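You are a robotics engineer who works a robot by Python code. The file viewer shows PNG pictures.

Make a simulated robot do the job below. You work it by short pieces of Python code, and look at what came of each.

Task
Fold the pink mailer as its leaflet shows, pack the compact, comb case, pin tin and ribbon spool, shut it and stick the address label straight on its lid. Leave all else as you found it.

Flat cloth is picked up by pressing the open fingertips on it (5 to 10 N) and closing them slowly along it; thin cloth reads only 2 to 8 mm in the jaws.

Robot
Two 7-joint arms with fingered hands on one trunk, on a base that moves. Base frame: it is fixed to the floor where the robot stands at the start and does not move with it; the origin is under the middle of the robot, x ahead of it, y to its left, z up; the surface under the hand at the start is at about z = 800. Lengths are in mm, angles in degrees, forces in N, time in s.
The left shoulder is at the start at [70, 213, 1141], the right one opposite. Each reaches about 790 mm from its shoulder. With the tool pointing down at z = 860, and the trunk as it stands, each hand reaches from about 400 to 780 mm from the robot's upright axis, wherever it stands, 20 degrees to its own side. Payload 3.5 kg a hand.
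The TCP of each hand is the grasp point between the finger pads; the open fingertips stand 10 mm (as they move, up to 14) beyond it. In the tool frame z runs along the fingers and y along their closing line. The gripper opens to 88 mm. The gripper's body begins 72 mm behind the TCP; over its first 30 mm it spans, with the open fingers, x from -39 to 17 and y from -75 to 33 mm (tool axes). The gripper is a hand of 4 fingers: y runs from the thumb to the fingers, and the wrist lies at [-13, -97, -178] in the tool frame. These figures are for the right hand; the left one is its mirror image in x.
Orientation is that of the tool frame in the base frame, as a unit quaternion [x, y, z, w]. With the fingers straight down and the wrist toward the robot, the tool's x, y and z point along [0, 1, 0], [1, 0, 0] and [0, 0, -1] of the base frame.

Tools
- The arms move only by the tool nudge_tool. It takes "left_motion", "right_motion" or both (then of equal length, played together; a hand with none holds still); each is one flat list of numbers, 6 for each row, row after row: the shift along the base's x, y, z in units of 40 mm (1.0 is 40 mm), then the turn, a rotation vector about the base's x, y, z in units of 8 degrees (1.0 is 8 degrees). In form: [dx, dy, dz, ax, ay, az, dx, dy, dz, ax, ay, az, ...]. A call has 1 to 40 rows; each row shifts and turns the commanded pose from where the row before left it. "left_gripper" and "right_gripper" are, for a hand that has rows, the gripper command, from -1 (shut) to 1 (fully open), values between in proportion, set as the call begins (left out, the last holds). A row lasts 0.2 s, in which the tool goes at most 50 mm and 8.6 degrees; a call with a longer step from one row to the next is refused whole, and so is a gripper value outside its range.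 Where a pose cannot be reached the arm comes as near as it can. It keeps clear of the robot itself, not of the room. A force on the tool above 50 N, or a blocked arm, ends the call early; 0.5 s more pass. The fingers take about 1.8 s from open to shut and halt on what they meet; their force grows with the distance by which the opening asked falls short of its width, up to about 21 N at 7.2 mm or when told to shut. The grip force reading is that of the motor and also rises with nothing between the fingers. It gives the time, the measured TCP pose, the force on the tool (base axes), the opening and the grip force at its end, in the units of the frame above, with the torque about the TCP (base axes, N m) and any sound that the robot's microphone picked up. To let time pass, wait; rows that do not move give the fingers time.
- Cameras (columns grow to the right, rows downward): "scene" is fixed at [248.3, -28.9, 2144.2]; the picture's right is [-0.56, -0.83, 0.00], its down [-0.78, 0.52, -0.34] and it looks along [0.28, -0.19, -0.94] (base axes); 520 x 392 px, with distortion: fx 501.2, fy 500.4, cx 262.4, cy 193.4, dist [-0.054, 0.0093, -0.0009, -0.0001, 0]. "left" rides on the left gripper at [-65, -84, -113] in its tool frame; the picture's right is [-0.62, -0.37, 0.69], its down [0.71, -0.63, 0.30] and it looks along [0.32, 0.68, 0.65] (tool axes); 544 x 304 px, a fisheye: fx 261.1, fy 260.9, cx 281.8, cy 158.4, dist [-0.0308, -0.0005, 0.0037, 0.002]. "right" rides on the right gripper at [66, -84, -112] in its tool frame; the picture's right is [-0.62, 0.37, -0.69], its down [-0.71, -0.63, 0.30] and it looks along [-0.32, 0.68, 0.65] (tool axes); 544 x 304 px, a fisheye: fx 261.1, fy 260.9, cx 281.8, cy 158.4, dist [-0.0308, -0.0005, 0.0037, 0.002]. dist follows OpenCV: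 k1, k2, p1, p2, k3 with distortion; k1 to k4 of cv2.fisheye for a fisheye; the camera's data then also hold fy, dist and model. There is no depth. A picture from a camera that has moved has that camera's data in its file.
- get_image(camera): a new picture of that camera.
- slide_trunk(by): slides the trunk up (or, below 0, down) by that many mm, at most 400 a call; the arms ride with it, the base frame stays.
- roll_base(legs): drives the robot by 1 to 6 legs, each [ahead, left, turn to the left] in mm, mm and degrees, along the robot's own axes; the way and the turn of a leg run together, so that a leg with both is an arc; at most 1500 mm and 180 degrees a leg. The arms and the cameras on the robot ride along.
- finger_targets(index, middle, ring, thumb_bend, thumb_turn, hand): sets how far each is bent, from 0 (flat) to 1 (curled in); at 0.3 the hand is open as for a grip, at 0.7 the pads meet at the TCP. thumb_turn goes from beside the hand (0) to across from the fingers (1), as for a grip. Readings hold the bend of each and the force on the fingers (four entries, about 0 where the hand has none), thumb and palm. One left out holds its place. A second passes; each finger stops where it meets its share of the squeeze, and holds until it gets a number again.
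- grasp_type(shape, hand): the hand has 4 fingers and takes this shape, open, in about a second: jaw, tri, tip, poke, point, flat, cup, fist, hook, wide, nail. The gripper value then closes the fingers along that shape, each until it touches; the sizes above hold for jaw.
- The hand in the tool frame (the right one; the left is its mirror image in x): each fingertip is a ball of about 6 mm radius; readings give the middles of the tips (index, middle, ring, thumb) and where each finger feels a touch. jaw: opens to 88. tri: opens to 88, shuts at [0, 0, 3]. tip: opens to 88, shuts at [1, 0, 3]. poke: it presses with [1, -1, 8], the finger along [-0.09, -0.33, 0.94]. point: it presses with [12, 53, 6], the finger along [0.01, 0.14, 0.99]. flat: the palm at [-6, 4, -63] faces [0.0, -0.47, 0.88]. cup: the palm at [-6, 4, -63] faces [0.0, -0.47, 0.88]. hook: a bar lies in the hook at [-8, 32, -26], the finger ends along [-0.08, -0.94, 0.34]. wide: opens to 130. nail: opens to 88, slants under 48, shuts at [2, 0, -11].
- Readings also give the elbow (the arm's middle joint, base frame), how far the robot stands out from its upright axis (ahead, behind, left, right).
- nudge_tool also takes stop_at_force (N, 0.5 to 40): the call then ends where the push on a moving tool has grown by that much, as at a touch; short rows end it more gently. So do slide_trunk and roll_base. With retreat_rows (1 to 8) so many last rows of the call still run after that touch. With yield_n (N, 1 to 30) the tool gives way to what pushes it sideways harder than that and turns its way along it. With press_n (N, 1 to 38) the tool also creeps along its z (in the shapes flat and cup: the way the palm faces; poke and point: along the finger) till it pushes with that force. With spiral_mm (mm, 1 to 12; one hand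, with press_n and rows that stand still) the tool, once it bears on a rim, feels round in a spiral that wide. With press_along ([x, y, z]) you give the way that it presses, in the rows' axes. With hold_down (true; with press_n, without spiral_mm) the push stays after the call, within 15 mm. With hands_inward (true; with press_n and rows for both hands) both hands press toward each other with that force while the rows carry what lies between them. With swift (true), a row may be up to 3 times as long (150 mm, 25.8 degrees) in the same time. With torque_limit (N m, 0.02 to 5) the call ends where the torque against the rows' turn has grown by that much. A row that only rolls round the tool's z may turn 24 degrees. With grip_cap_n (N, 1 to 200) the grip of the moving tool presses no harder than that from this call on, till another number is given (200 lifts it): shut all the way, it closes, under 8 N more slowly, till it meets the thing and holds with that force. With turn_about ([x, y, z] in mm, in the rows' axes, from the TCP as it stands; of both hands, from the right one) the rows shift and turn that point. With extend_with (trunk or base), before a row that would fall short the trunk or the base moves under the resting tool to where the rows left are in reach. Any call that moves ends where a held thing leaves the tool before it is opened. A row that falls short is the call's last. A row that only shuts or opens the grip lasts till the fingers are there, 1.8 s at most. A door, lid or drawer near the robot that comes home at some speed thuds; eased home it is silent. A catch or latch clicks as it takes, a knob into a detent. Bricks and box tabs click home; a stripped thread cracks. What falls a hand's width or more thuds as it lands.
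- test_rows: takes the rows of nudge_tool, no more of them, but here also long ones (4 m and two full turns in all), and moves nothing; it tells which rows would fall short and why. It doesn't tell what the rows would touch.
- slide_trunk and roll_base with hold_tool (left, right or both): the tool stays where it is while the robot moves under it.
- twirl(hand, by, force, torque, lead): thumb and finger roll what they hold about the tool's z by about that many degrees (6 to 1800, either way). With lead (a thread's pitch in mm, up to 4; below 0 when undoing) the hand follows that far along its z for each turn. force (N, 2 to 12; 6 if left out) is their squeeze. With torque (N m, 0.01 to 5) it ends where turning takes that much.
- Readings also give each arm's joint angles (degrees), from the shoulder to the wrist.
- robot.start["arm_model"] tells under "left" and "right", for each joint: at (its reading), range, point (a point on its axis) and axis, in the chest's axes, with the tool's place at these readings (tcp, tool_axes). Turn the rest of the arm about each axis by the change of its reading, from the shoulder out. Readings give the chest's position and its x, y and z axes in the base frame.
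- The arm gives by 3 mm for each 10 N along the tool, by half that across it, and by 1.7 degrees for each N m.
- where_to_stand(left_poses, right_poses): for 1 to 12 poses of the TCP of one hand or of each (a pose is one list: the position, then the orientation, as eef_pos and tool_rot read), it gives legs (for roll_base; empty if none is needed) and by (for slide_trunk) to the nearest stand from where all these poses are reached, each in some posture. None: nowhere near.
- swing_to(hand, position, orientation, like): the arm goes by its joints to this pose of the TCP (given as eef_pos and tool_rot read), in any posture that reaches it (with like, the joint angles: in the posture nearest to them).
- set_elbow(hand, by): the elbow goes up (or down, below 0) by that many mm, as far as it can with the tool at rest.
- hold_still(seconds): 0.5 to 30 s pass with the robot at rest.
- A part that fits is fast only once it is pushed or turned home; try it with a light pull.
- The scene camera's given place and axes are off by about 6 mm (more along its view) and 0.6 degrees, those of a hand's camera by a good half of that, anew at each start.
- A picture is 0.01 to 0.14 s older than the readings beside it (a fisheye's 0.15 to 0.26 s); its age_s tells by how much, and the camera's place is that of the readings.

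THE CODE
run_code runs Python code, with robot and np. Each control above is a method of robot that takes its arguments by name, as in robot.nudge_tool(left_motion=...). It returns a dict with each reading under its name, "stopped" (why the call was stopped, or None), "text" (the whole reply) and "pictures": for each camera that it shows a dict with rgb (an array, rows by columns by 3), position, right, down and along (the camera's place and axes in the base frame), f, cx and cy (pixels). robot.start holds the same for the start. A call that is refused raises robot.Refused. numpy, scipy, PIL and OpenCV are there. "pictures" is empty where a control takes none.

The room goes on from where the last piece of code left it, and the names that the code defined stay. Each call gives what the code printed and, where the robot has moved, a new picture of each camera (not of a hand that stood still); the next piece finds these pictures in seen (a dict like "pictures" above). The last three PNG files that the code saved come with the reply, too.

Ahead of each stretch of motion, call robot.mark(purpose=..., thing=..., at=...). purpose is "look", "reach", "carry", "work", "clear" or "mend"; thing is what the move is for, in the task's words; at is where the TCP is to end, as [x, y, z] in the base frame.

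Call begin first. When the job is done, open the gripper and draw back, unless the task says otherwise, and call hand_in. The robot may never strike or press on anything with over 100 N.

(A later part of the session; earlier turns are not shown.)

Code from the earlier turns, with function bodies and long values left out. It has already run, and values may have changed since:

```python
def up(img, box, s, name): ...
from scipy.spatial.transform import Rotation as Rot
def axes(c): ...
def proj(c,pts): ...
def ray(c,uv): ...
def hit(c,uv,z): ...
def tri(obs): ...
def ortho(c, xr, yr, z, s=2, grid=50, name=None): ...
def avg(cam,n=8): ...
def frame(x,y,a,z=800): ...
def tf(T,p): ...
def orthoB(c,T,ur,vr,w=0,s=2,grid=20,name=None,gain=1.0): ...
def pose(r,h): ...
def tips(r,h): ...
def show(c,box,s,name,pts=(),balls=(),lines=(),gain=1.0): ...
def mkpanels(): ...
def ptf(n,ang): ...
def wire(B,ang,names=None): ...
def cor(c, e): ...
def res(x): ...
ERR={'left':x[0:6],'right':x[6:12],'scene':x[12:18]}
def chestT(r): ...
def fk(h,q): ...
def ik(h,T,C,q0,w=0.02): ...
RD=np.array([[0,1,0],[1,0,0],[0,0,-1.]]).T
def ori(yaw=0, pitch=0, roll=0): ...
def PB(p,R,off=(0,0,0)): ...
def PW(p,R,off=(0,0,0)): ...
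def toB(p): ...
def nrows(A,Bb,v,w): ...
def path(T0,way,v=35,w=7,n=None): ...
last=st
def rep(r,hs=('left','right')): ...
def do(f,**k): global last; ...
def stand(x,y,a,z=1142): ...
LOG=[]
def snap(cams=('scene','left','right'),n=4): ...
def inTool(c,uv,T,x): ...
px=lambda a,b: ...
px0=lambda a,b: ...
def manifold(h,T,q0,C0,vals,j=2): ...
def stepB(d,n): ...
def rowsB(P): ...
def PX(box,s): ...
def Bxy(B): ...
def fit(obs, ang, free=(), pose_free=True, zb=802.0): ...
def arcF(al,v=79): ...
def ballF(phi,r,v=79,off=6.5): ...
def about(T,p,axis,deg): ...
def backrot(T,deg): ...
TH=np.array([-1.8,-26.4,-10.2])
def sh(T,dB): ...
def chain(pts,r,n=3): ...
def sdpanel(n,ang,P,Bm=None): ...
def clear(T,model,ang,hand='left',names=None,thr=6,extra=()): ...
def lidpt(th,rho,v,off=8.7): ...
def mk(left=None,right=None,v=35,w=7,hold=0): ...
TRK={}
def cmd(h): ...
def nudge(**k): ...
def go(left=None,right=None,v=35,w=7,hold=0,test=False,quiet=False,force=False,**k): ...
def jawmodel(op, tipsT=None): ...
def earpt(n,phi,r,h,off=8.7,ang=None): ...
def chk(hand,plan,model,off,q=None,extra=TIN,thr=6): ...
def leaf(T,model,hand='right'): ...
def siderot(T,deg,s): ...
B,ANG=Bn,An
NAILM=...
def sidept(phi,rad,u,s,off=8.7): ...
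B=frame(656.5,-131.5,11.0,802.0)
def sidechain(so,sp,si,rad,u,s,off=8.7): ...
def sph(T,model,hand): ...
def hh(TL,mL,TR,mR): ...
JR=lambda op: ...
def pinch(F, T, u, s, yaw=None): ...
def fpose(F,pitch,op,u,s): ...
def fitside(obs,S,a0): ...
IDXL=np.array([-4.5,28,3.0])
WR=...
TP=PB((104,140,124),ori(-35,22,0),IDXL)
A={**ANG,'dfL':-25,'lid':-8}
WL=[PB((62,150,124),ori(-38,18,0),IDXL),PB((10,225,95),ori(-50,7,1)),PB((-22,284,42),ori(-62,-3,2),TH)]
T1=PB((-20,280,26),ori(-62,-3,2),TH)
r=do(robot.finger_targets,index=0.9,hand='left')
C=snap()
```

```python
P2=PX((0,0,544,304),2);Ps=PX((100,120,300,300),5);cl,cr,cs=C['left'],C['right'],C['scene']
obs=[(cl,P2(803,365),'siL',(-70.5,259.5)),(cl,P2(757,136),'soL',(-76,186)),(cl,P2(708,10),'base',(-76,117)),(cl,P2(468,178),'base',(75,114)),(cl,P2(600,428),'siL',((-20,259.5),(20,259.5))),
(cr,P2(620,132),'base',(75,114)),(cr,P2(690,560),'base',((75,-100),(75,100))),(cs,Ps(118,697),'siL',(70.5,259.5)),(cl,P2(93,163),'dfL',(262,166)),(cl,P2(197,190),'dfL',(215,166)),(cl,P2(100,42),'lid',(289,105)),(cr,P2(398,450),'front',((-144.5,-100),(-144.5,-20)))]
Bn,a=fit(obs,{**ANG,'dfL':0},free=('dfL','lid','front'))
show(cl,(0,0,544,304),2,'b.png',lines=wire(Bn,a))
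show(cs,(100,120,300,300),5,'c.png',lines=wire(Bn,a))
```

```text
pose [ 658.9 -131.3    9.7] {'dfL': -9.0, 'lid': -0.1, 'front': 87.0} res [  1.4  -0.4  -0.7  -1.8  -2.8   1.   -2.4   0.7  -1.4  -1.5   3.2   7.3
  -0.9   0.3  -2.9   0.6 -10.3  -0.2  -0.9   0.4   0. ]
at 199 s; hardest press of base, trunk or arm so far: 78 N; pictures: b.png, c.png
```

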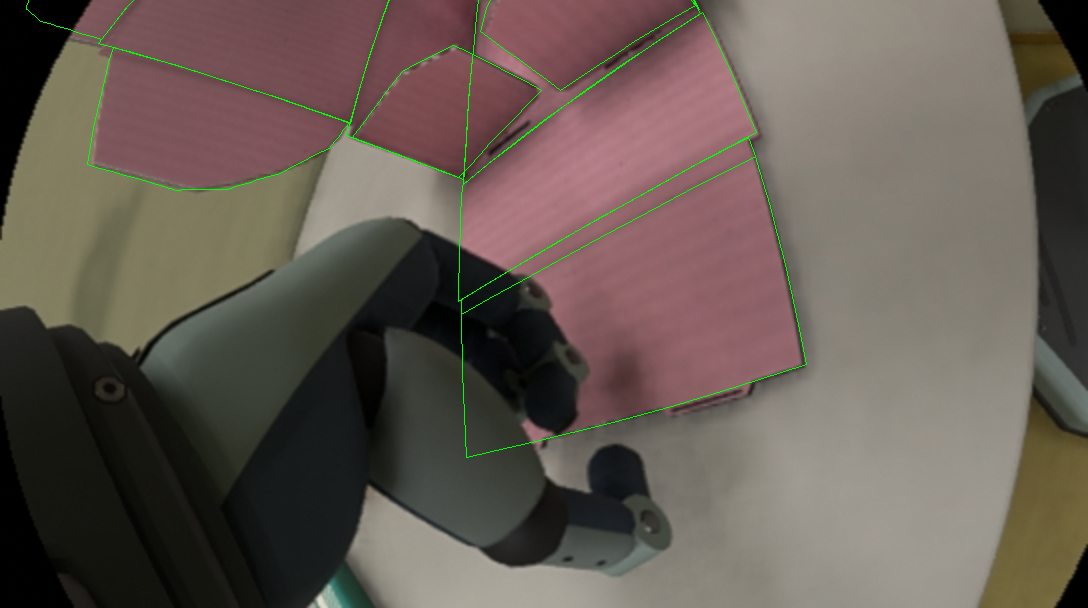

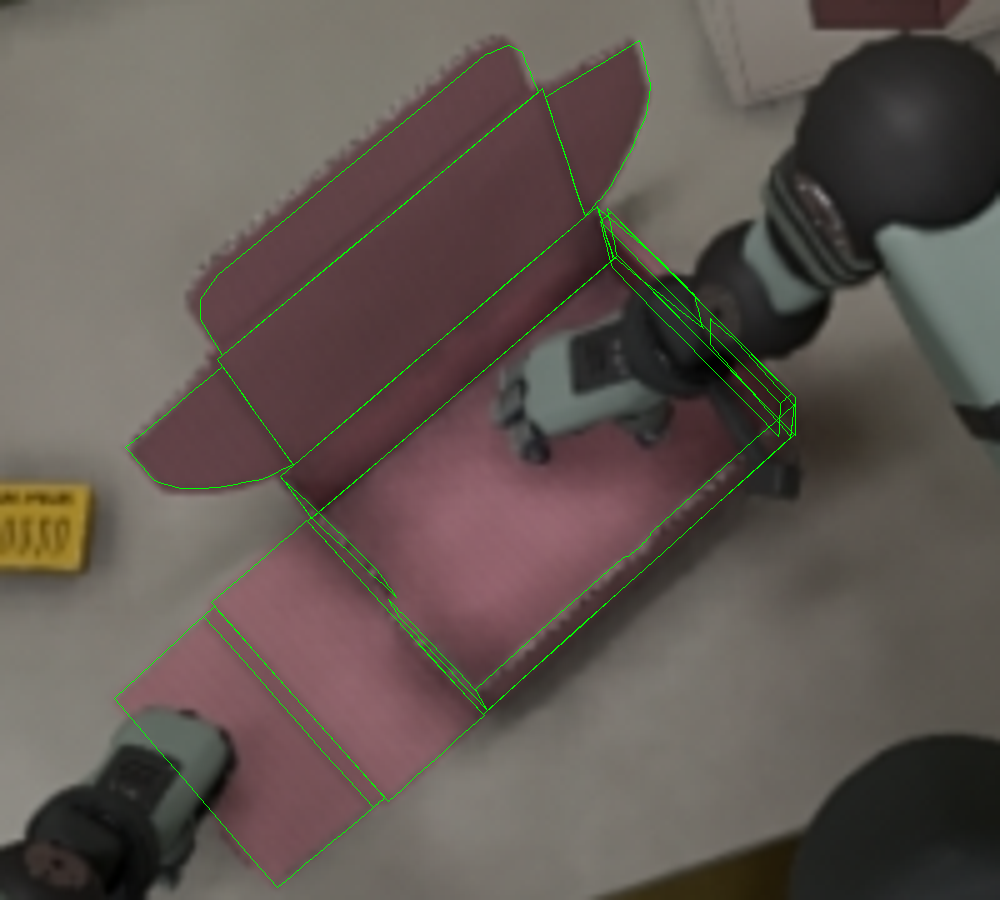

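```python
B=Bn;ANG.update(dfL=-9,front=86,lid=0)
TH=np.array(last['left_fingertips'][3]);O=ori(-62,-3,2)
T1=PB((-8,271,8),O,TH)
robot.mark(purpose='work',thing='left side flap of the pink mailer',at=PB((-8,254,5),O,TH)[:3,3].round().tolist())
r=go(left=T1,v=8,quiet=True)
r=nudge(left_motion=[0]*12,press_n=4.5,press_along=[0,0,-1]);rep(r,('left',))
r=nudge(left_motion=stepB((0,-18,0),7),press_n=4.5,press_along=[0,0,-1]);rep(r,('left','right'))
C=snap(('left',))
show(C['left'],(230,150,420,304),6,'b.png',lines=wire(B,ANG),gain=1.3)
```

```text
t 201.1 stopped: None
left W [623.7 116.3 793. ] B [  7.2 250.   -9. ] ypr [-61.9  -3.    2. ] F [0.0, -0.7, 2.6] open 7.6 ff [0.1, 0.0, 0.0, 0.0, 3.0, 0.1]
   tipsB [[-2.3, 259.0, 23.5], [12.2, 254.4, 31.3], [22.9, 261.5, 39.0], [-4.9, 271.1, 4.1]] q [116.8, 18.8, 8.1, 107.5, -16.5, 2.4, -74.6] elb [472.4, 252.4, 1242.5]
  > left_mean force: [-0.12, -0.08, 1.83]
  > left_touch: [-, -, -, [1.3, -21.3, -5.6]]
  > right_mean force: [0.34, 0.58, 20.82]
  > right_touch: [[7.1, 31.2, 9.9], [-5.9, 27.5, 9.6], -, [2.5, -31.7, 8.8]]
t 203.0 stopped: None
left W [626.2 104.5 794.5] B [  7.7 237.9  -7.5] ypr [-62.   -3.2   2.4] F [-3.6, 10.9, 9.7] open 10.4 ff [0.1, 0.0, 0.0, 0.0, 18.4, 0.0]
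   tipsB [[-2.0, 246.7, 25.0], [12.5, 242.0, 32.8], [23.2, 249.1, 40.7], [-2.9, 262.5, 5.1]] q [116.7, 16.8, 9.5, 107.6, -15.2, 3.7, -72.7] elb [476.1, 242.6, 1243.9]
right W [ 661.8 -162.7  811.7] B [ -2.4 -31.4   9.7] ypr [52.2  0.2 -0.3] F [0.3, 0.1, 21.9] open 45.5 ff [8.2, 0.6, 0.0, 0.0, 12.9, 0.1]
   tipsB [[12.3, -4.8, 7.0], [22.4, -15.0, 6.3], [34.6, -22.5, 9.7], [-19.6, -53.9, 6.9]] q [119.6, 3.8, -6.5, 110.0, -35.9, 9.7, -60.3] elb [550.0, -282.0, 1266.3]
  > left_touch: [-, -, -, [-2.0, -24.1, -4.5]]
  > right_touch: [[8.1, 32.7, 8.7], [-6.0, 27.6, 9.9], -, [3.2, -33.3, 9.4]]
at 203 s; hardest press of base, trunk or arm so far: 78 N; pictures: scene, left, b.png
```

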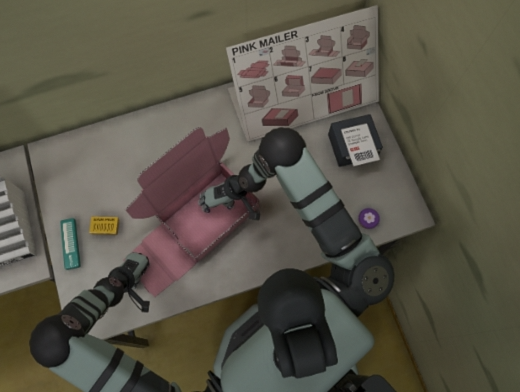

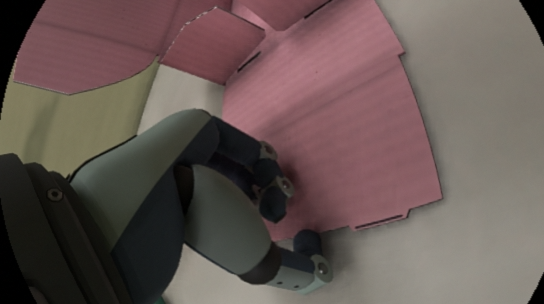

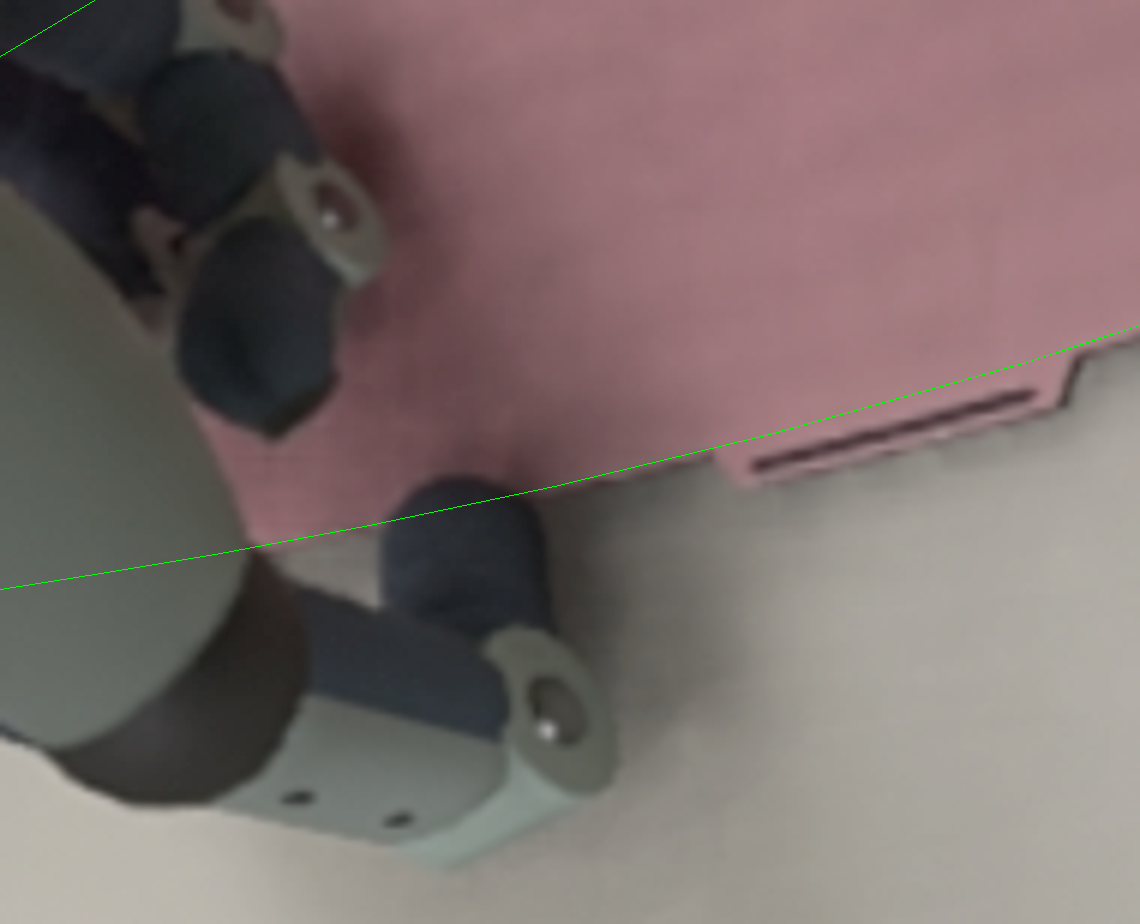

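```python
seen_t=set()
for kk,c,l in LOG:
    t=l.get('clock')
    if t in seen_t or t is None or t>100: continue
    seen_t.add(t)
    for h in('left','right'):
        if l.get(h+'_shape') not in('fingers','nail'): continue
        T=pose(l,h);e=Rot.from_matrix(T[:3,:3]@RD.T).as_euler('ZYX',degrees=True)*[1,-1,1]
        print(t,h,'yprW',e.round(),'thumb',tips(l,h)[3].round(1),'F',l[h+'_ft_force'],'ff',l[h+'_finger forces'][4])
print(toB(tf(TRK['left'],TH)))
```

```text
6.5 left yprW [ 2. -0.  0.] thumb [491.8 -86.3 866.7] F [0.1, -1.0, 0.0] ff 0.1
13.4 left yprW [-12.   6.   0.] thumb [504.1 -70.4 808. ] F [-5.1, 0.8, 0.9] ff 4.7
15.9 left yprW [-12.   6.   0.] thumb [518.6 -66.8 835.5] F [-0.4, 0.3, -1.1] ff 0.0
25.6 left yprW [-12.  -3.  -0.] thumb [507.2 -70.1 807.1] F [-4.2, -1.1, 6.3] ff 9.8
27.0 left yprW [-12.  -3.  -0.] thumb [511.4 -67.6 807.9] F [-6.7, 0.5, 2.5] ff 15.9
29.0 left yprW [-12.  -3.  -0.] thumb [514.4 -66.4 823.6] F [-3.9, 1.9, -2.0] ff 6.8
33.0 left yprW [-11.  -3.  -0.] thumb [579.8 -54.5 872.1] F [-3.3, -1.9, 4.9] ff 5.4
34.7 left yprW [-12.  -3.   0.] thumb [611.5 -47.4 861.2] F [-3.4, 0.5, 2.9] ff 4.0
36.6 left yprW [-12.  -3.   0.] thumb [564.8 -56.6 878. ] F [-0.6, 0.0, -0.1] ff 0.0
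38.9 left yprW [-12.  -3.  -0.] thumb [619.2 -50.2 849.1] F [-5.5, -1.0, 2.2] ff 4.8
40.1 left yprW [-12.  -3.  -0.] thumb [561.  -56.8 861.3] F [-0.6, 0.9, -0.1] ff 0.0
42.4 left yprW [-36.  -3.   0.] thumb [796.   42.4 816.3] F [-0.1, -0.7, 0.2] ff 0.1
47.5 left yprW [-36.  -3.  -0.] thumb [809.   31.  807.8] F [-5.2, 3.4, 3.1] ff 6.4
48.9 left yprW [-36.  -3.  -0.] thumb [812.4  30.7 806.9] F [-4.1, 3.8, 4.5] ff 8.1
51.0 left yprW [-36.   3.   5.] thumb [811.6  23.8 818.3] F [-0.7, -0.1, -0.5] ff 0.0
52.4 left yprW [-3. -1.  6.] thumb [803.6  33.1 813.6] F [-0.7, 0.8, 0.8] ff 0.0
55.8 left yprW [-3. -1.  6.] thumb [817.8  31.4 805.4] F [-4.6, 3.8, 3.2] ff 10.2
58.3 left yprW [-3.  8.  7.] thumb [818.   29.1 815.5] F [-2.3, 2.8, -2.1] ff 6.5
61.5 left yprW [-7. 46. 16.] thumb [790.3  22.1 872.2] F [0.5, 0.1, 1.0] ff 0.0
63.6 left yprW [-7. 46. 16.] thumb [815.8 -15.8 929. ] F [-0.1, 1.3, -0.6] ff 0.1
68.9 left yprW [-47.   9.  -3.] thumb [811.  50. 828.] F [-0.7, 0.5, -1.2] ff 0.0
71.5 left yprW [-72.  18.   0.] thumb [791.4  53.6 903. ] F [1.3, 2.5, -1.0] ff 0.0
73.8 left yprW [-93.  16.  -0.] thumb [701.4  53.9 937.7] F [1.2, 1.5, 0.8] ff 0.0
79.3 left yprW [-84.  16.  -0.] thumb [761.5  60.3 931.6] F [0.3, -1.0, 0.6] ff 0.0
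85.4 left yprW [-84.  16.  -0.] thumb [762.4  58.6 926.6] F [0.3, 0.3, 0.1] ff 0.1
88.0 left yprW [-93.  20.   0.] thumb [628.5  40.6 915.9] F [0.2, 1.8, 0.9] ff 0.0
89.7 left yprW [-94.  22.   0.] thumb [597.5  32.2 891.4] F [1.9, 0.4, 0.8] ff 0.1
[ -5.18663799 252.39452373   3.22644524]
at 203 s; hardest press of base, trunk or arm so far: 78 N; pictures: none, as the robot has not moved
```

```python
def nailpt(phi,rad,u):
    p=sidept(phi,rad,u,1,2.7);return (u,p[1]+6.1,p[2]+6.0)
WL=[PB(nailpt(ph,rad,-5),O,TH) for ph,rad in[(2,133),(5,135),(10,136),(18,136),(26,135)]]
robot.mark(purpose='work',thing='left side wall of the pink mailer',at=WL[-1][:3,3].round().tolist())
r=go(left=WL,v=7)
C=snap(('left','right'))
A={**ANG,'soL':26}
show(C['left'],(0,0,544,304),2,'b.png',lines=wire(B,A),gain=1.3)
```

```text
t 205.4 stopped: None
left W [629.7  93.2 851. ] B [  9.2 226.2  49. ] ypr [-61.6  -2.9   2.1] F [-2.2, 2.8, -0.9] open 9.6 ff [0.0, 0.0, 0.0, 0.1, 2.7, 0.0]
   tipsB [[-0.4, 235.1, 81.4], [14.1, 230.6, 89.3], [24.8, 237.7, 97.0], [-2.8, 247.9, 61.4]] q [127.3, 16.2, 10.3, 112.8, -12.7, 0.2, -67.7] elb [454.8, 233.5, 1290.2]
  > left_touch: [-, -, -, [-5.0, -23.1, -4.9]]
  > right_touch: [[8.0, 32.0, 8.5], [-5.9, 27.4, 9.9], -, [2.4, -32.4, 8.8]]
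at 205 s; hardest press of base, trunk or arm so far: 78 N; pictures: scene, left, b.png
```

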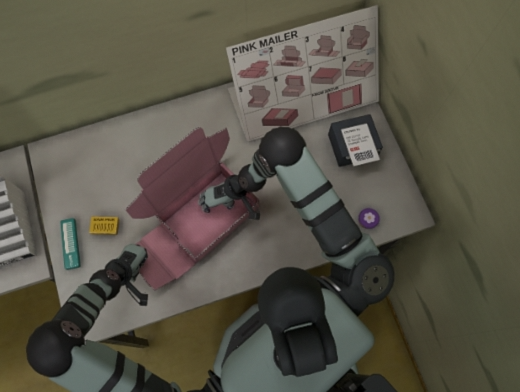

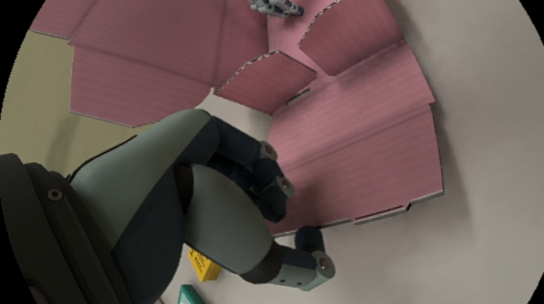

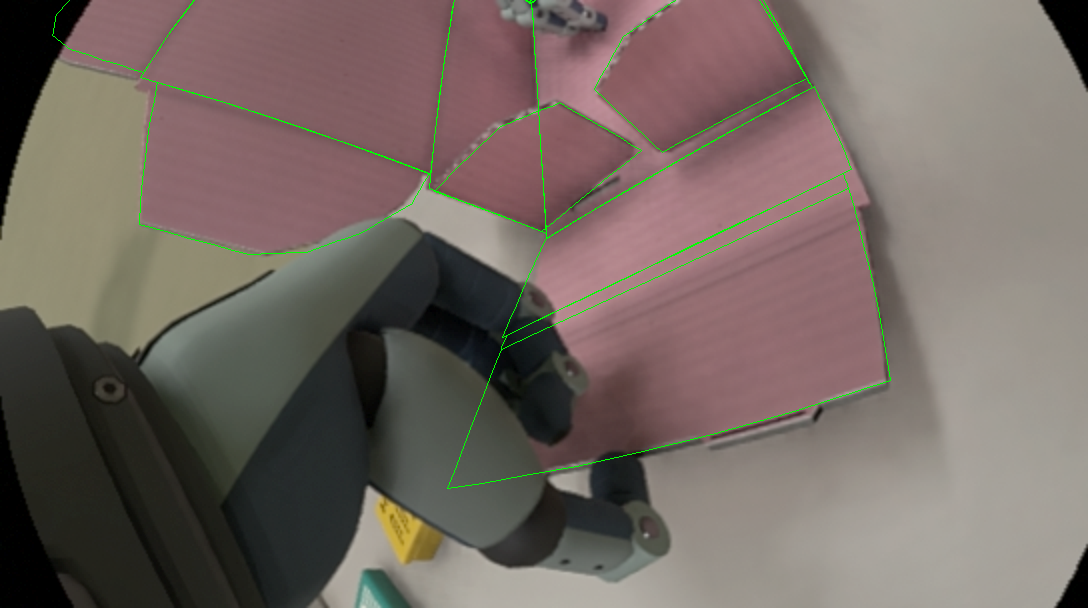

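```python
cl=C['left']
a=fitside([(cl,P2(888,383),'siL',(-70.5,259.5)),(cl,P2(869,203),'soL',(-76,186))],'L',[13,12])
def edgept(st,rad,u):
    p=sidechain(*st,rad,u,1,2.7);return (u,p[1]+6.1,p[2]+5.0)
print(toB(tips(last,'left')[3]).round(1),np.round(edgept((a['soL'],a['spL'],a['siL']),65,-3),1))
qL=np.array(last['left_joint angles']);WL=[];STS=[]
for st,p,o in[((24,14,14),edgept((24,14,14),61,-5),(-62,-3,2)),((36,15,15),edgept((36,15,15),61,-6),(-62,-2,2)),((48,17,17),edgept((48,17,17),60,-7),(-62,1,1)),
   ((59,19,19),sidechain(59,19,19,60,-9,1),(-62,5,0)),((70,22,22),sidechain(70,22,22,56,-11,1),(-62,7,0)),((79,25,25),sidechain(79,25,25,52,-13,1),(-62,7,0)),((86,30,30),sidechain(86,30,30,49,-15,1),(-63,7,0)),
   ((90,38,38),sidechain(90,38,38,48,-16,1),(-65,7,0)),((90,47,47),sidechain(90,47,47,47,-17,1),(-67,7,0)),((89,55,55),sidechain(89,55,55,46,-18,1),(-69,7,0))]:
    T=PB(p,ori(*o),TH);qL,e,_=ik('left',T,chestT(last),qL);WL.append(T);STS.append(st)
    print(st,np.round(p),qL.round(),round(e,1),clear(T,NAILM,{**ANG,'soL':st[0],'spL':st[1],'siL':st[2]},'left',thr=8),hh(T,NAILM,pose(last,'right'),jawmodel(45)))
```

```text
[15.4 10.2] [ 2.  -0.7 -0.4 -0.1]
[ -2.8 247.9  61.4] [ -3.  248.9  63.3]
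(24, 14, 14) [ -5. 230.  85.] [130.  14.  13. 113. -11.  -2. -64.] 0.0 ['thumb/siL:-3o'] 177.5
(36, 15, 15) [ -6. 209. 107.] [133.  13.  15. 114. -10.  -2. -60.] 0.0 ['thumb/siL:-3o'] 162.0
(48, 17, 17) [ -7. 182. 123.] [134.  12.  18. 114. -10.  -1. -57.] 0.0 ['thumb/siL:-2o'] 143.2
(59, 19, 19) [ -9. 154. 128.] [133.  11.  21. 114. -12.   2. -56.] 0.0 ['thumb/siL:-2o'] 123.3
(70, 22, 22) [-11. 124. 128.] [132.   9.  24. 113. -11.   5. -53.] 0.0 ['thumb/siL:-2o', 'fist/siL:7i'] 100.5
(79, 25, 25) [-13. 101. 121.] [130.   5.  27. 112. -10.   7. -51.] 0.0 ['thumb/siL:-2o', 'fist/siL:5o'] 79.3
(86, 30, 30) [-15.  81. 111.] [128.   2.  28. 109.  -9.   8. -50.] 0.0 ['thumb/siL:-3o', 'fist/siL:5o'] 58.1
(90, 38, 38) [-16.  66.  95.] [124.   0.  29. 107. -10.   8. -51.] 0.0 ['thumb/siL:-3o'] 36.8
(90, 47, 47) [-17.  62.  80.] [122.  -1.  28. 105. -11.   8. -53.] 0.0 ['thumb/siL:-3o'] 22.5
(89, 55, 55) [-18.  64.  67.] [119.  -1.  27. 103. -13.   7. -56.] 0.0 ['thumb/siL:-4o'] 16.4
at 205 s; hardest press of base, trunk or arm so far: 78 N; pictures: none, as the robot has not moved
```

```python
def mkW(lst): return [PB(p,ori(*o),TH) for p,o in lst]
WL=mkW([(edgept((24,14,14),61,-4),(-62,-3,2)),(edgept((36,15,15),61,-4),(-62,-2,2)),(edgept((48,17,17),60,-4),(-62,1,1)),(sidechain(59,19,19,60,-5,1),(-62,5,0)),(sidechain(70,22,22,56,-8,1),(-61,7,0))])
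robot.mark(purpose='work',thing='left side wall of the pink mailer',at=WL[-1][:3,3].round().tolist())
r=go(left=WL,v=12)
C=snap(('left','right'))
A={**ANG,'soL':70,'spL':22,'siL':22}
show(C['left'],(0,0,544,304),2,'b.png',lines=wire(B,A),gain=1.3)
show(C['right'],(0,0,544,304),2,'a.png',lines=wire(B,A),gain=1.3)
```

```text
t 208.9 stopped: None
left W [647.4 -28.4 921.4] B [  6.1 103.4 119.4] ypr [-60.5   7.1   0.5] F [-0.2, 0.0, 0.0] open 8.4 ff [0.0, 0.2, 0.1, 0.1, 0.0, 0.0]
   tipsB [[-5.7, 117.3, 149.3], [8.4, 114.4, 158.6], [18.5, 123.0, 165.7], [-7.1, 125.5, 127.8]] q [132.5, 8.7, 23.4, 114.6, -11.4, 6.7, -52.8] elb [451.4, 189.5, 1320.2]
  > right_touch: [[7.4, 32.0, 9.3], [-6.2, 27.7, 9.6], -, [3.0, -32.0, 9.0]]
at 209 s; hardest press of base, trunk or arm so far: 78 N; pictures: scene, left, b.png, a.png
```

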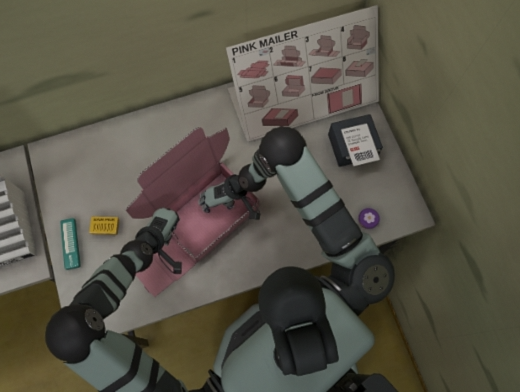

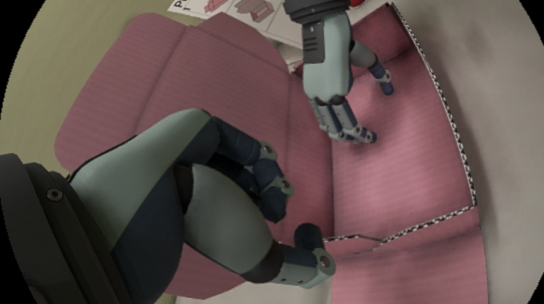

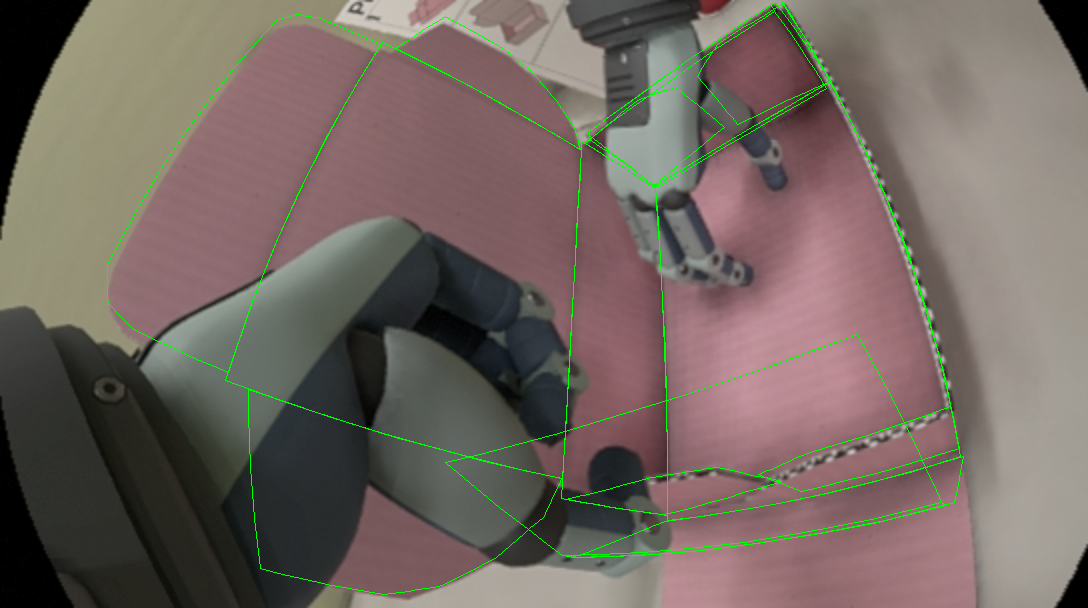

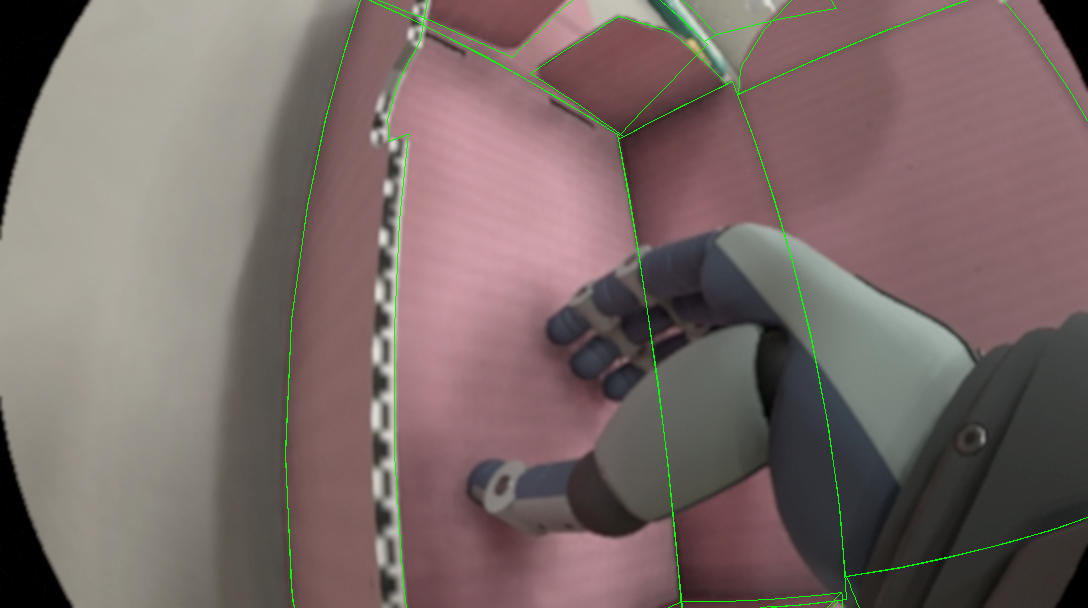

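```python
C=snap(('scene','left'),6)
show(C['scene'],(110,200,220,310),9,'c.png',lines=wire(B,{**ANG,'soL':0},['soL','siL'])+wire(B,{**ANG,'soL':15,'spL':3,'siL':3},['siL']),gain=1.2)
show(C['left'],(300,180,520,304),4,'b.png',lines=wire(B,{**ANG,'soL':0},['soL','siL'])+wire(B,{**ANG,'soL':15,'spL':3,'siL':3},['soL','siL']),gain=1.3)
```

```text
at 209 s; hardest press of base, trunk or arm so far: 78 N; pictures: c.png, b.png
```

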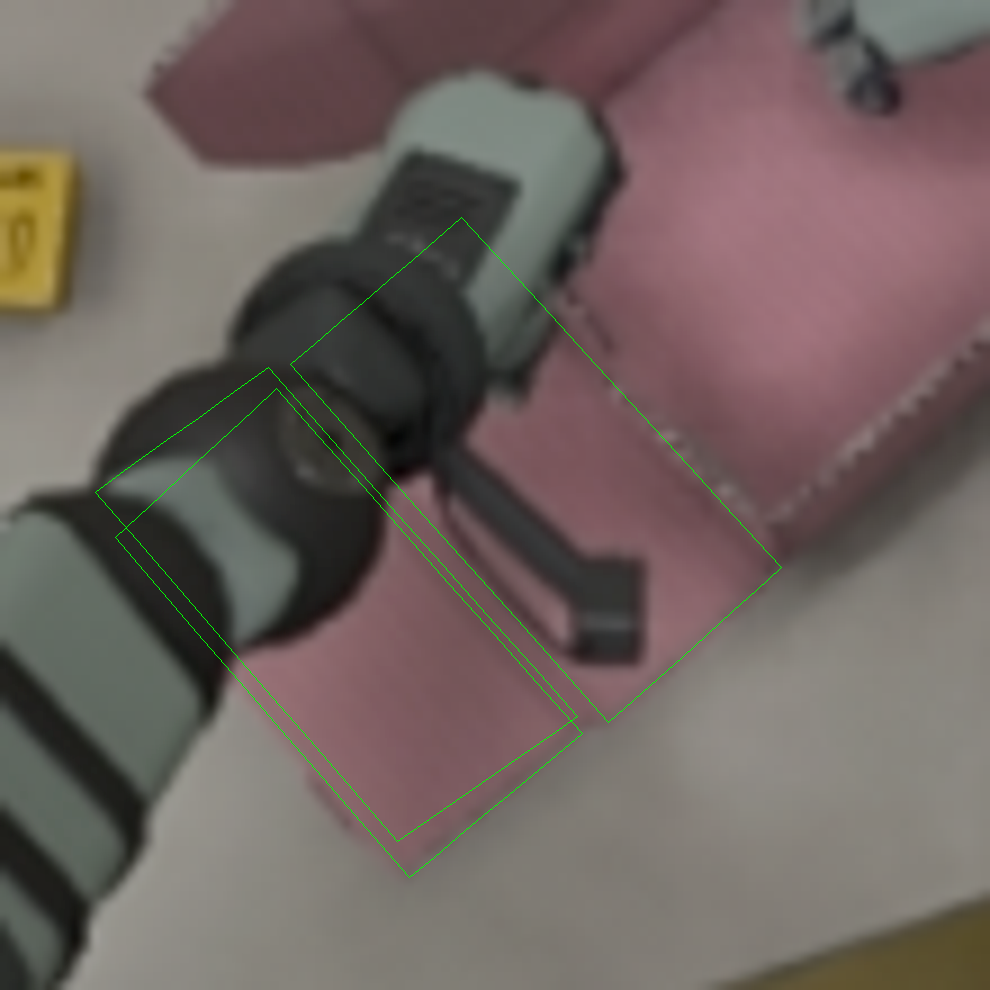

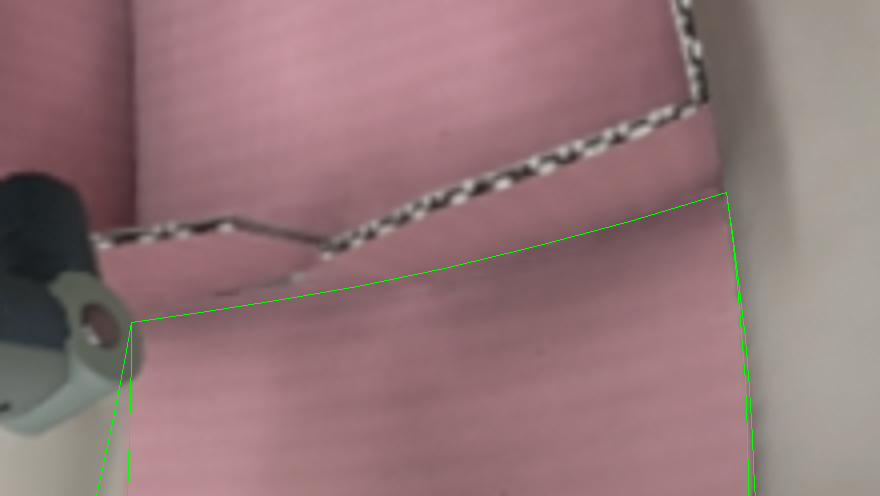

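```python
WL=mkW([((-8,200,100),(-61,7,0)),((-8,265,55),(-61,7,0)),((-8,279,17),(-61,7,0))])
robot.mark(purpose='mend',thing='left side flap of the pink mailer',at=WL[-1][:3,3].round().tolist())
r=go(left=WL,v=30)
C=snap(('left',),6)
show(C['left'],(230,20,480,304),4,'b.png',lines=wire(B,{**ANG,'soL':0},['soL','siL']),gain=1.3)
```

```text
t 211.3 stopped: None
left W [620.4 123.6 808.9] B [  5.2 257.7   6.9] ypr [-61.    6.9  -0.1] F [0.0, 0.9, 1.0] open 8.4 ff [0.1, 0.1, 0.0, 0.0, 0.0, 0.1]
   tipsB [[-6.1, 271.9, 36.9], [8.1, 268.9, 46.1], [18.3, 277.4, 53.0], [-7.6, 280.0, 15.4]] q [116.3, 28.1, 6.2, 109.1, -25.7, 0.9, -81.9] elb [448.6, 291.7, 1233.6]
  > right_touch: [[7.8, 31.8, 9.4], [-5.5, 27.4, 10.1], -, [3.4, -31.6, 9.6]]
at 211 s; hardest press of base, trunk or arm so far: 78 N; pictures: scene, left, b.png
```

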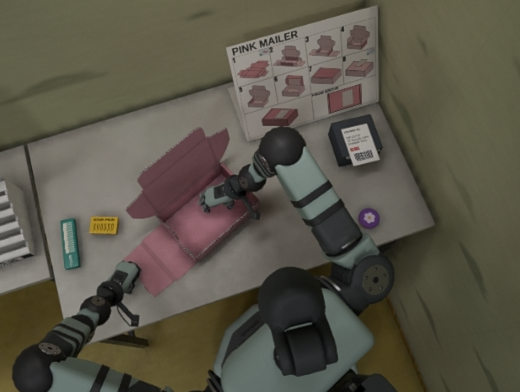

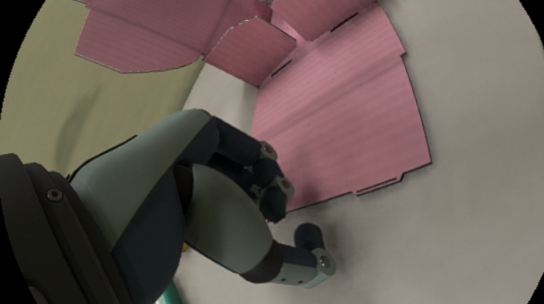

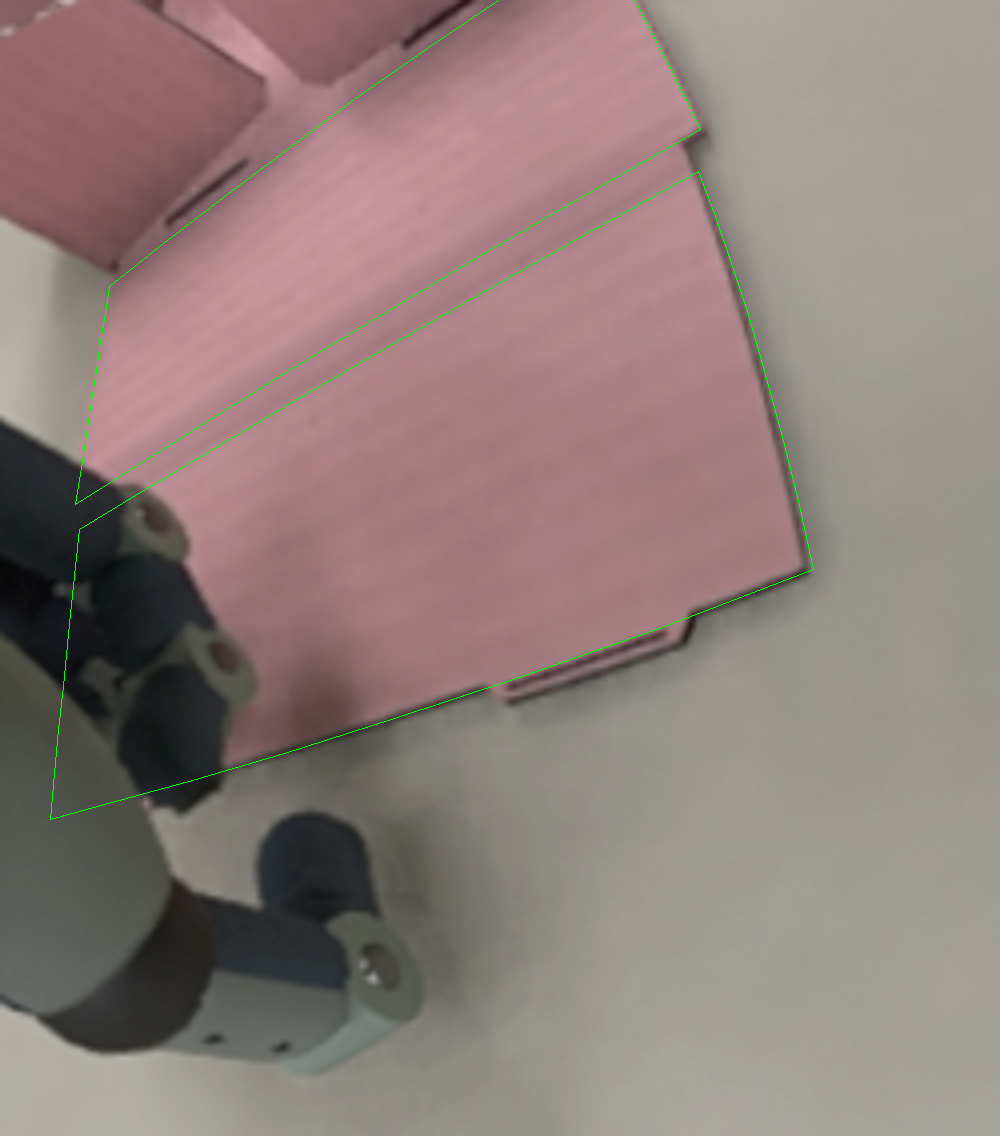

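```python
P4=PX((230,20,480,304),4);cl=C['left']
print('cam B',toB(cl['position']).round())
for nm,p in[('corner',(803,564)),('tabF',(683,637)),('tabR',(507,697)),('edge',(300,740)),('soL',(701,130))]:
    print(nm,[toB(hit(cl,P4(*p),z)).round(1)[:2].tolist() for z in(803,808,813)])
oldL=[x for x in LOG if x[0]=='left' and abs(x[2]['clock']-203.0)<0.3][0][1];co=cor(oldL,ERR['left'])
print('old cam B',toB(co['position']).round())
orthoB(co,B,(-90,30),(170,280),1,7,10,'a.png',1.3);orthoB(cl,B,(-90,30),(170,280),1,7,10,'b.png',1.3)
```

```text
cam B [-90. 308. 104.]
corner [[-68.6, 255.4], [-69.6, 257.9], [-70.7, 260.5]]
tabF [[-52.6, 258.6], [-54.4, 261.0], [-56.2, 263.4]]
tabR [[-28.3, 258.5], [-31.2, 260.9], [-34.2, 263.3]]
edge [[6.8, 255.2], [2.1, 257.8], [-2.6, 260.3]]
soL [[-75.2, 184.0], [-75.9, 190.0], [-76.6, 196.0]]
old cam B [-81. 272. 102.]
at 211 s; hardest press of base, trunk or arm so far: 78 N; pictures: a.png, b.png
```

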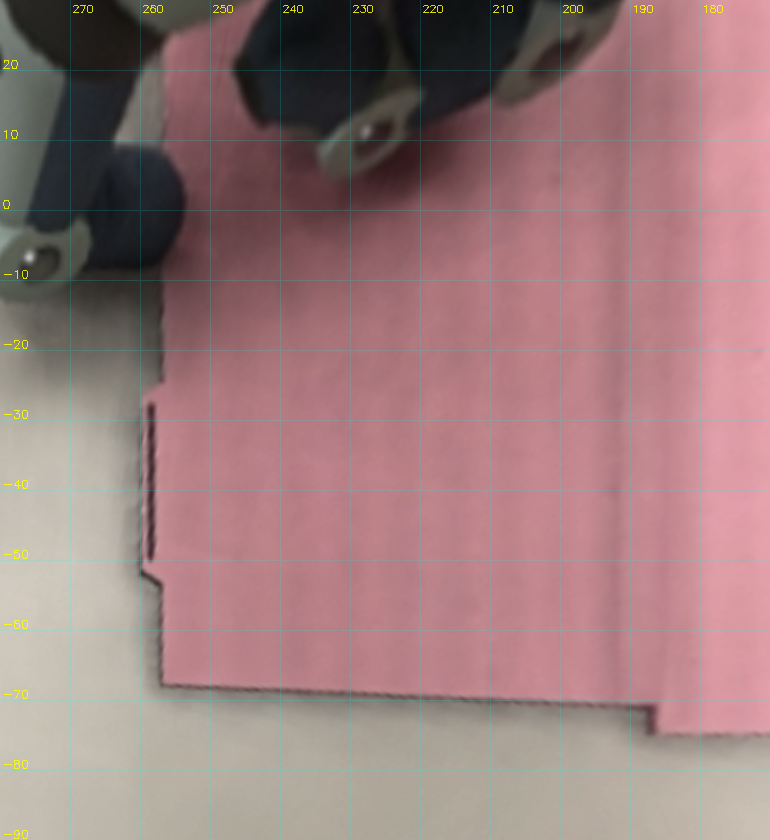

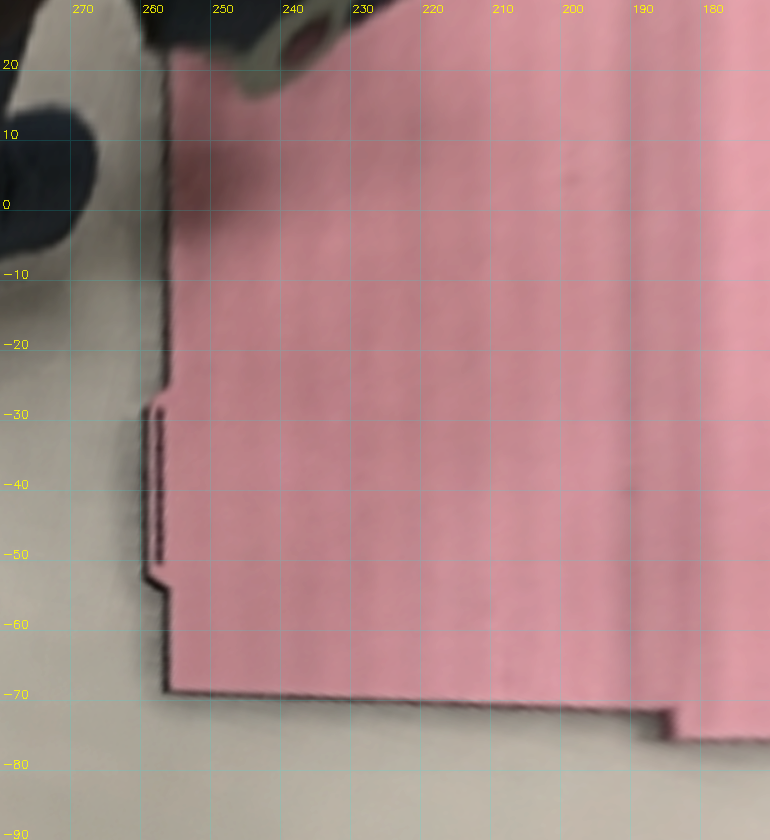

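```python
qL=np.array(last['left_joint angles'])
NAIL=TH+np.array([0,6.1/np.cos(np.radians(0)),6.0])  # about where the nail's edge lies
def oriF(tilt):
    return Rot.from_rotvec(np.radians(tilt)*B[:3,0]).as_matrix()@O
def nailpose(st,rad,u,tilt):
    R=oriF(tilt);Rt=Rot.from_rotvec(np.radians(tilt)*np.array([1.,0,0])).as_matrix()
    p=sidechain(*st,rad,u,1,2.7)+Rt@np.array([0,6.1,6.0]);return PB(p,R,TH)
WN=[]
for st,rad,tilt in[((2,0,0),58,0),((5,1,1),60,3),((9,4,4),61,8),((14,8,8),62.5,16),((22,11,11),63,25),((32,13,13),63,34)]:
    T=nailpose(st,rad,-5,tilt);WN.append(T);qL,e,_=ik('left',T,chestT(last),qL)
    print(st,toB(tf(T,TH)).round(1),qL.round(),round(e,1),clear(T,NAILM,{**ANG,'soL':st[0],'spL':st[1],'siL':st[2]},'left',thr=8))
T1=PB((-8,270,7),O,TH)
robot.mark(purpose='mend',thing='left side flap of the pink mailer',at=PB((-8,255,5),O,TH)[:3,3].round().tolist())
r=go(left=T1,v=6,w=5,quiet=True)
r=nudge(left_motion=[0]*12+stepB((0,-17,0),7),press_n=4.5,press_along=[0,0,-1]);rep(r,('left',))
```

```text
(2, 0, 0) [ -5.  255.8   9. ] [117.  17.  10. 107. -15.   3. -72.] 0.0 ['thumb/siL:-6i', 'thumb/table:2', 'fist/siL:5i']
(5, 1, 1) [ -5.  257.1  18.7] [119.  15.  10. 108. -12.   3. -70.] 0.0 ['thumb/siL:-5i', 'fist/siL:6i']
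(9, 4, 4) [ -5.  255.   35.5] [123.  11.  11. 110.  -7.   3. -66.] 0.0 ['thumb/siL:-4i', 'fist/siL:7i']
(14, 8, 8) [ -5.  248.8  56.8] [128.   3.  13. 111.   1.   0. -60.] 0.0 ['thumb/siL:-2i']
(22, 11, 11) [ -5.  235.6  80.7] [132.  -5.  16. 110.   9.  -5. -53.] 0.0 ['thumb/siL:-2i']
(32, 13, 13) [ -5.  216.4 103.1] [135. -14.  20. 106.  16. -13. -48.] 0.0 ['thumb/siL:-1o']
t 215.4 stopped: None
left W [621.7 101.5 794.3] B [  2.8 235.7  -7.7] ypr [-62.2  -3.4   2. ] F [-3.7, 13.5, 8.1] open 11.2 ff [0.0, 0.0, 0.1, 0.0, 16.7, 0.1]
   tipsB [[-6.6, 244.5, 24.9], [7.9, 239.8, 32.6], [18.7, 246.8, 40.3], [-9.0, 260.9, 5.1]] q [116.7, 16.7, 9.6, 107.9, -15.1, 3.5, -72.8] elb [474.6, 242.1, 1247.3]
  > left_touch: [-, -, -, [-1.8, -24.9, -5.2]]
  > right_touch: [[8.0, 32.2, 8.8], [-6.2, 27.4, 9.5], -, [3.6, -33.1, 9.0]]
at 215 s; hardest press of base, trunk or arm so far: 78 N; pictures: scene, left
```

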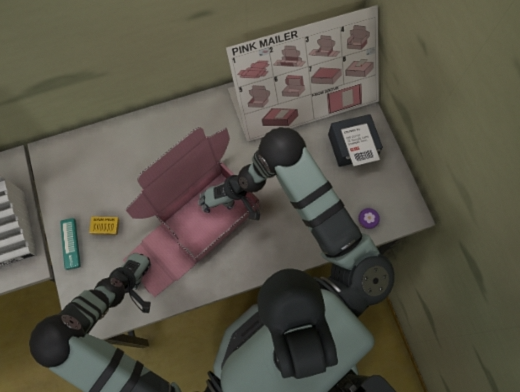

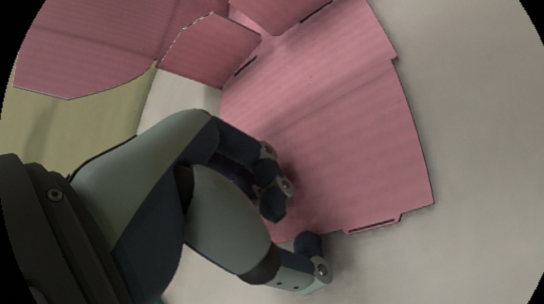

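```python
WN=[nailpose(st,rad,-8,tilt) for st,rad,tilt in[((2,0,0),57,0),((5,1,1),59,3),((9,4,4),60,9),((14,8,8),61.5,17),((22,11,11),62,25),((32,13,13),62,32)]]
robot.mark(purpose='work',thing='left side wall of the pink mailer',at=WN[-1][:3,3].round().tolist())
r=go(left=WN[:3],v=6,w=4)
if r['left_finger forces'][4]>0.8:
    r=go(left=WN[3:],v=8,w=4)
C=snap(('left',))
A={**ANG,'soL':32,'spL':13,'siL':13}
show(C['left'],(0,0,544,304),2,'b.png',lines=wire(B,A),gain=1.3)
```

```text
t 217.1 stopped: None
left W [623.7 103.4 821.2] B [  5.1 237.3  19.2] ypr [-61.1 -11.    6.3] F [-0.1, 1.4, 0.9] open 9.4 ff [0.0, 0.0, 0.0, 0.0, 1.4, 0.0]
   tipsB [[-4.5, 241.0, 52.7], [10.0, 235.3, 59.7], [20.8, 241.1, 68.4], [-7.3, 257.1, 34.5]] q [124.2, 9.9, 10.6, 111.6, -6.4, 3.7, -65.5] elb [471.0, 207.8, 1283.2]
  > left_touch: [-, -, -, [-4.2, -22.4, -4.1]]
  > right_touch: [[7.9, 31.7, 9.1], [-5.5, 26.4, 9.9], -, [3.4, -32.6, 9.4]]
t 220.1 stopped: None
left W [630.3  72.  883.3] B [  6.2 205.2  81.3] ypr [-57. -31.  19.] F [0.3, 0.5, -0.1] open 8.4 ff [0.0, 0.0, 0.0, 0.0, 0.0, 0.0]
   tipsB [[-3.3, 195.5, 113.6], [11.2, 187.4, 117.7], [21.9, 189.2, 128.0], [-6.3, 215.8, 103.4]] q [135.5, -11.8, 20.7, 108.2, 15.3, -11.2, -48.6] elb [450.2, 85.0, 1329.4]
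  > right_touch: [[8.8, 31.9, 8.1], [-5.9, 27.3, 10.1], -, [1.9, -31.6, 9.5]]
at 220 s; hardest press of base, trunk or arm so far: 78 N; pictures: scene, left, b.png
```

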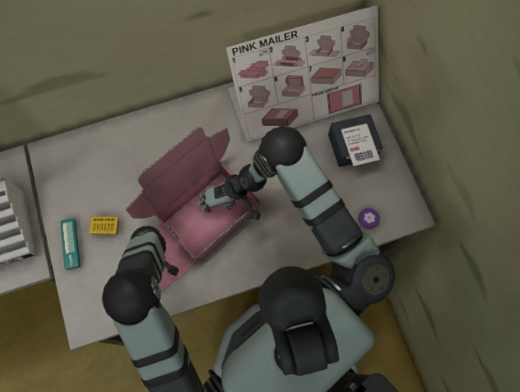

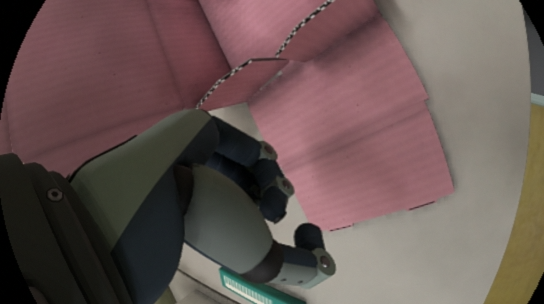

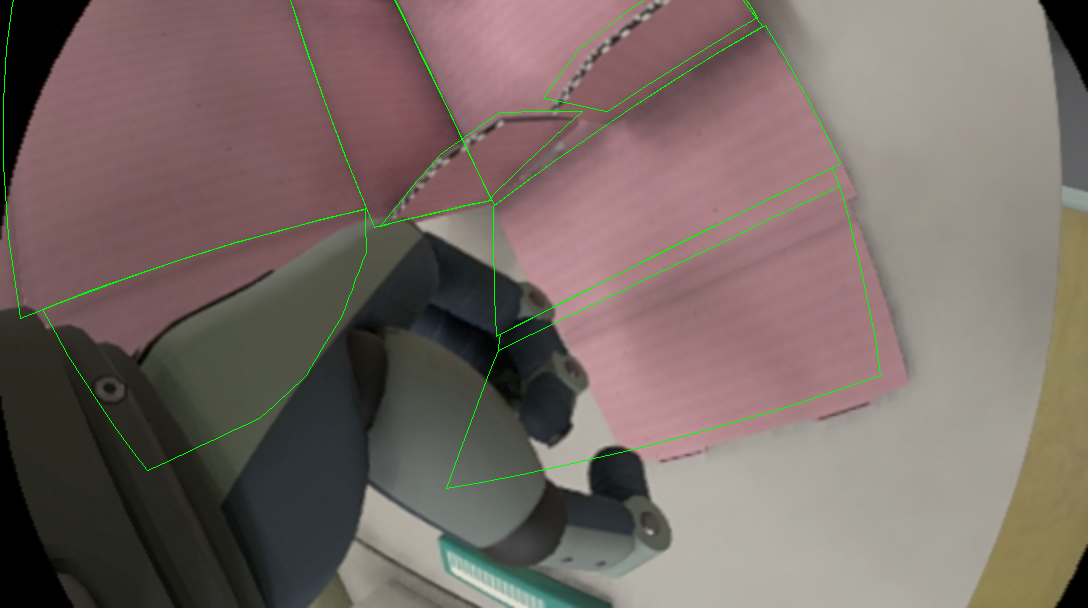

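```python
C=snap(('left','scene'),6);cl=C['left']
show(cl,(270,60,480,260),5,'b.png',lines=wire(B,{**ANG,'soL':0},['soL','siL']),gain=1.3)
orthoB(cl,B,(-90,90),(110,290),1,5,10,'a.png',1.3)
print(toB(cl['position']))
```

```text
[-82.44543818 176.72501611 192.54831054]
at 220 s; hardest press of base, trunk or arm so far: 78 N; pictures: b.png, a.png
```

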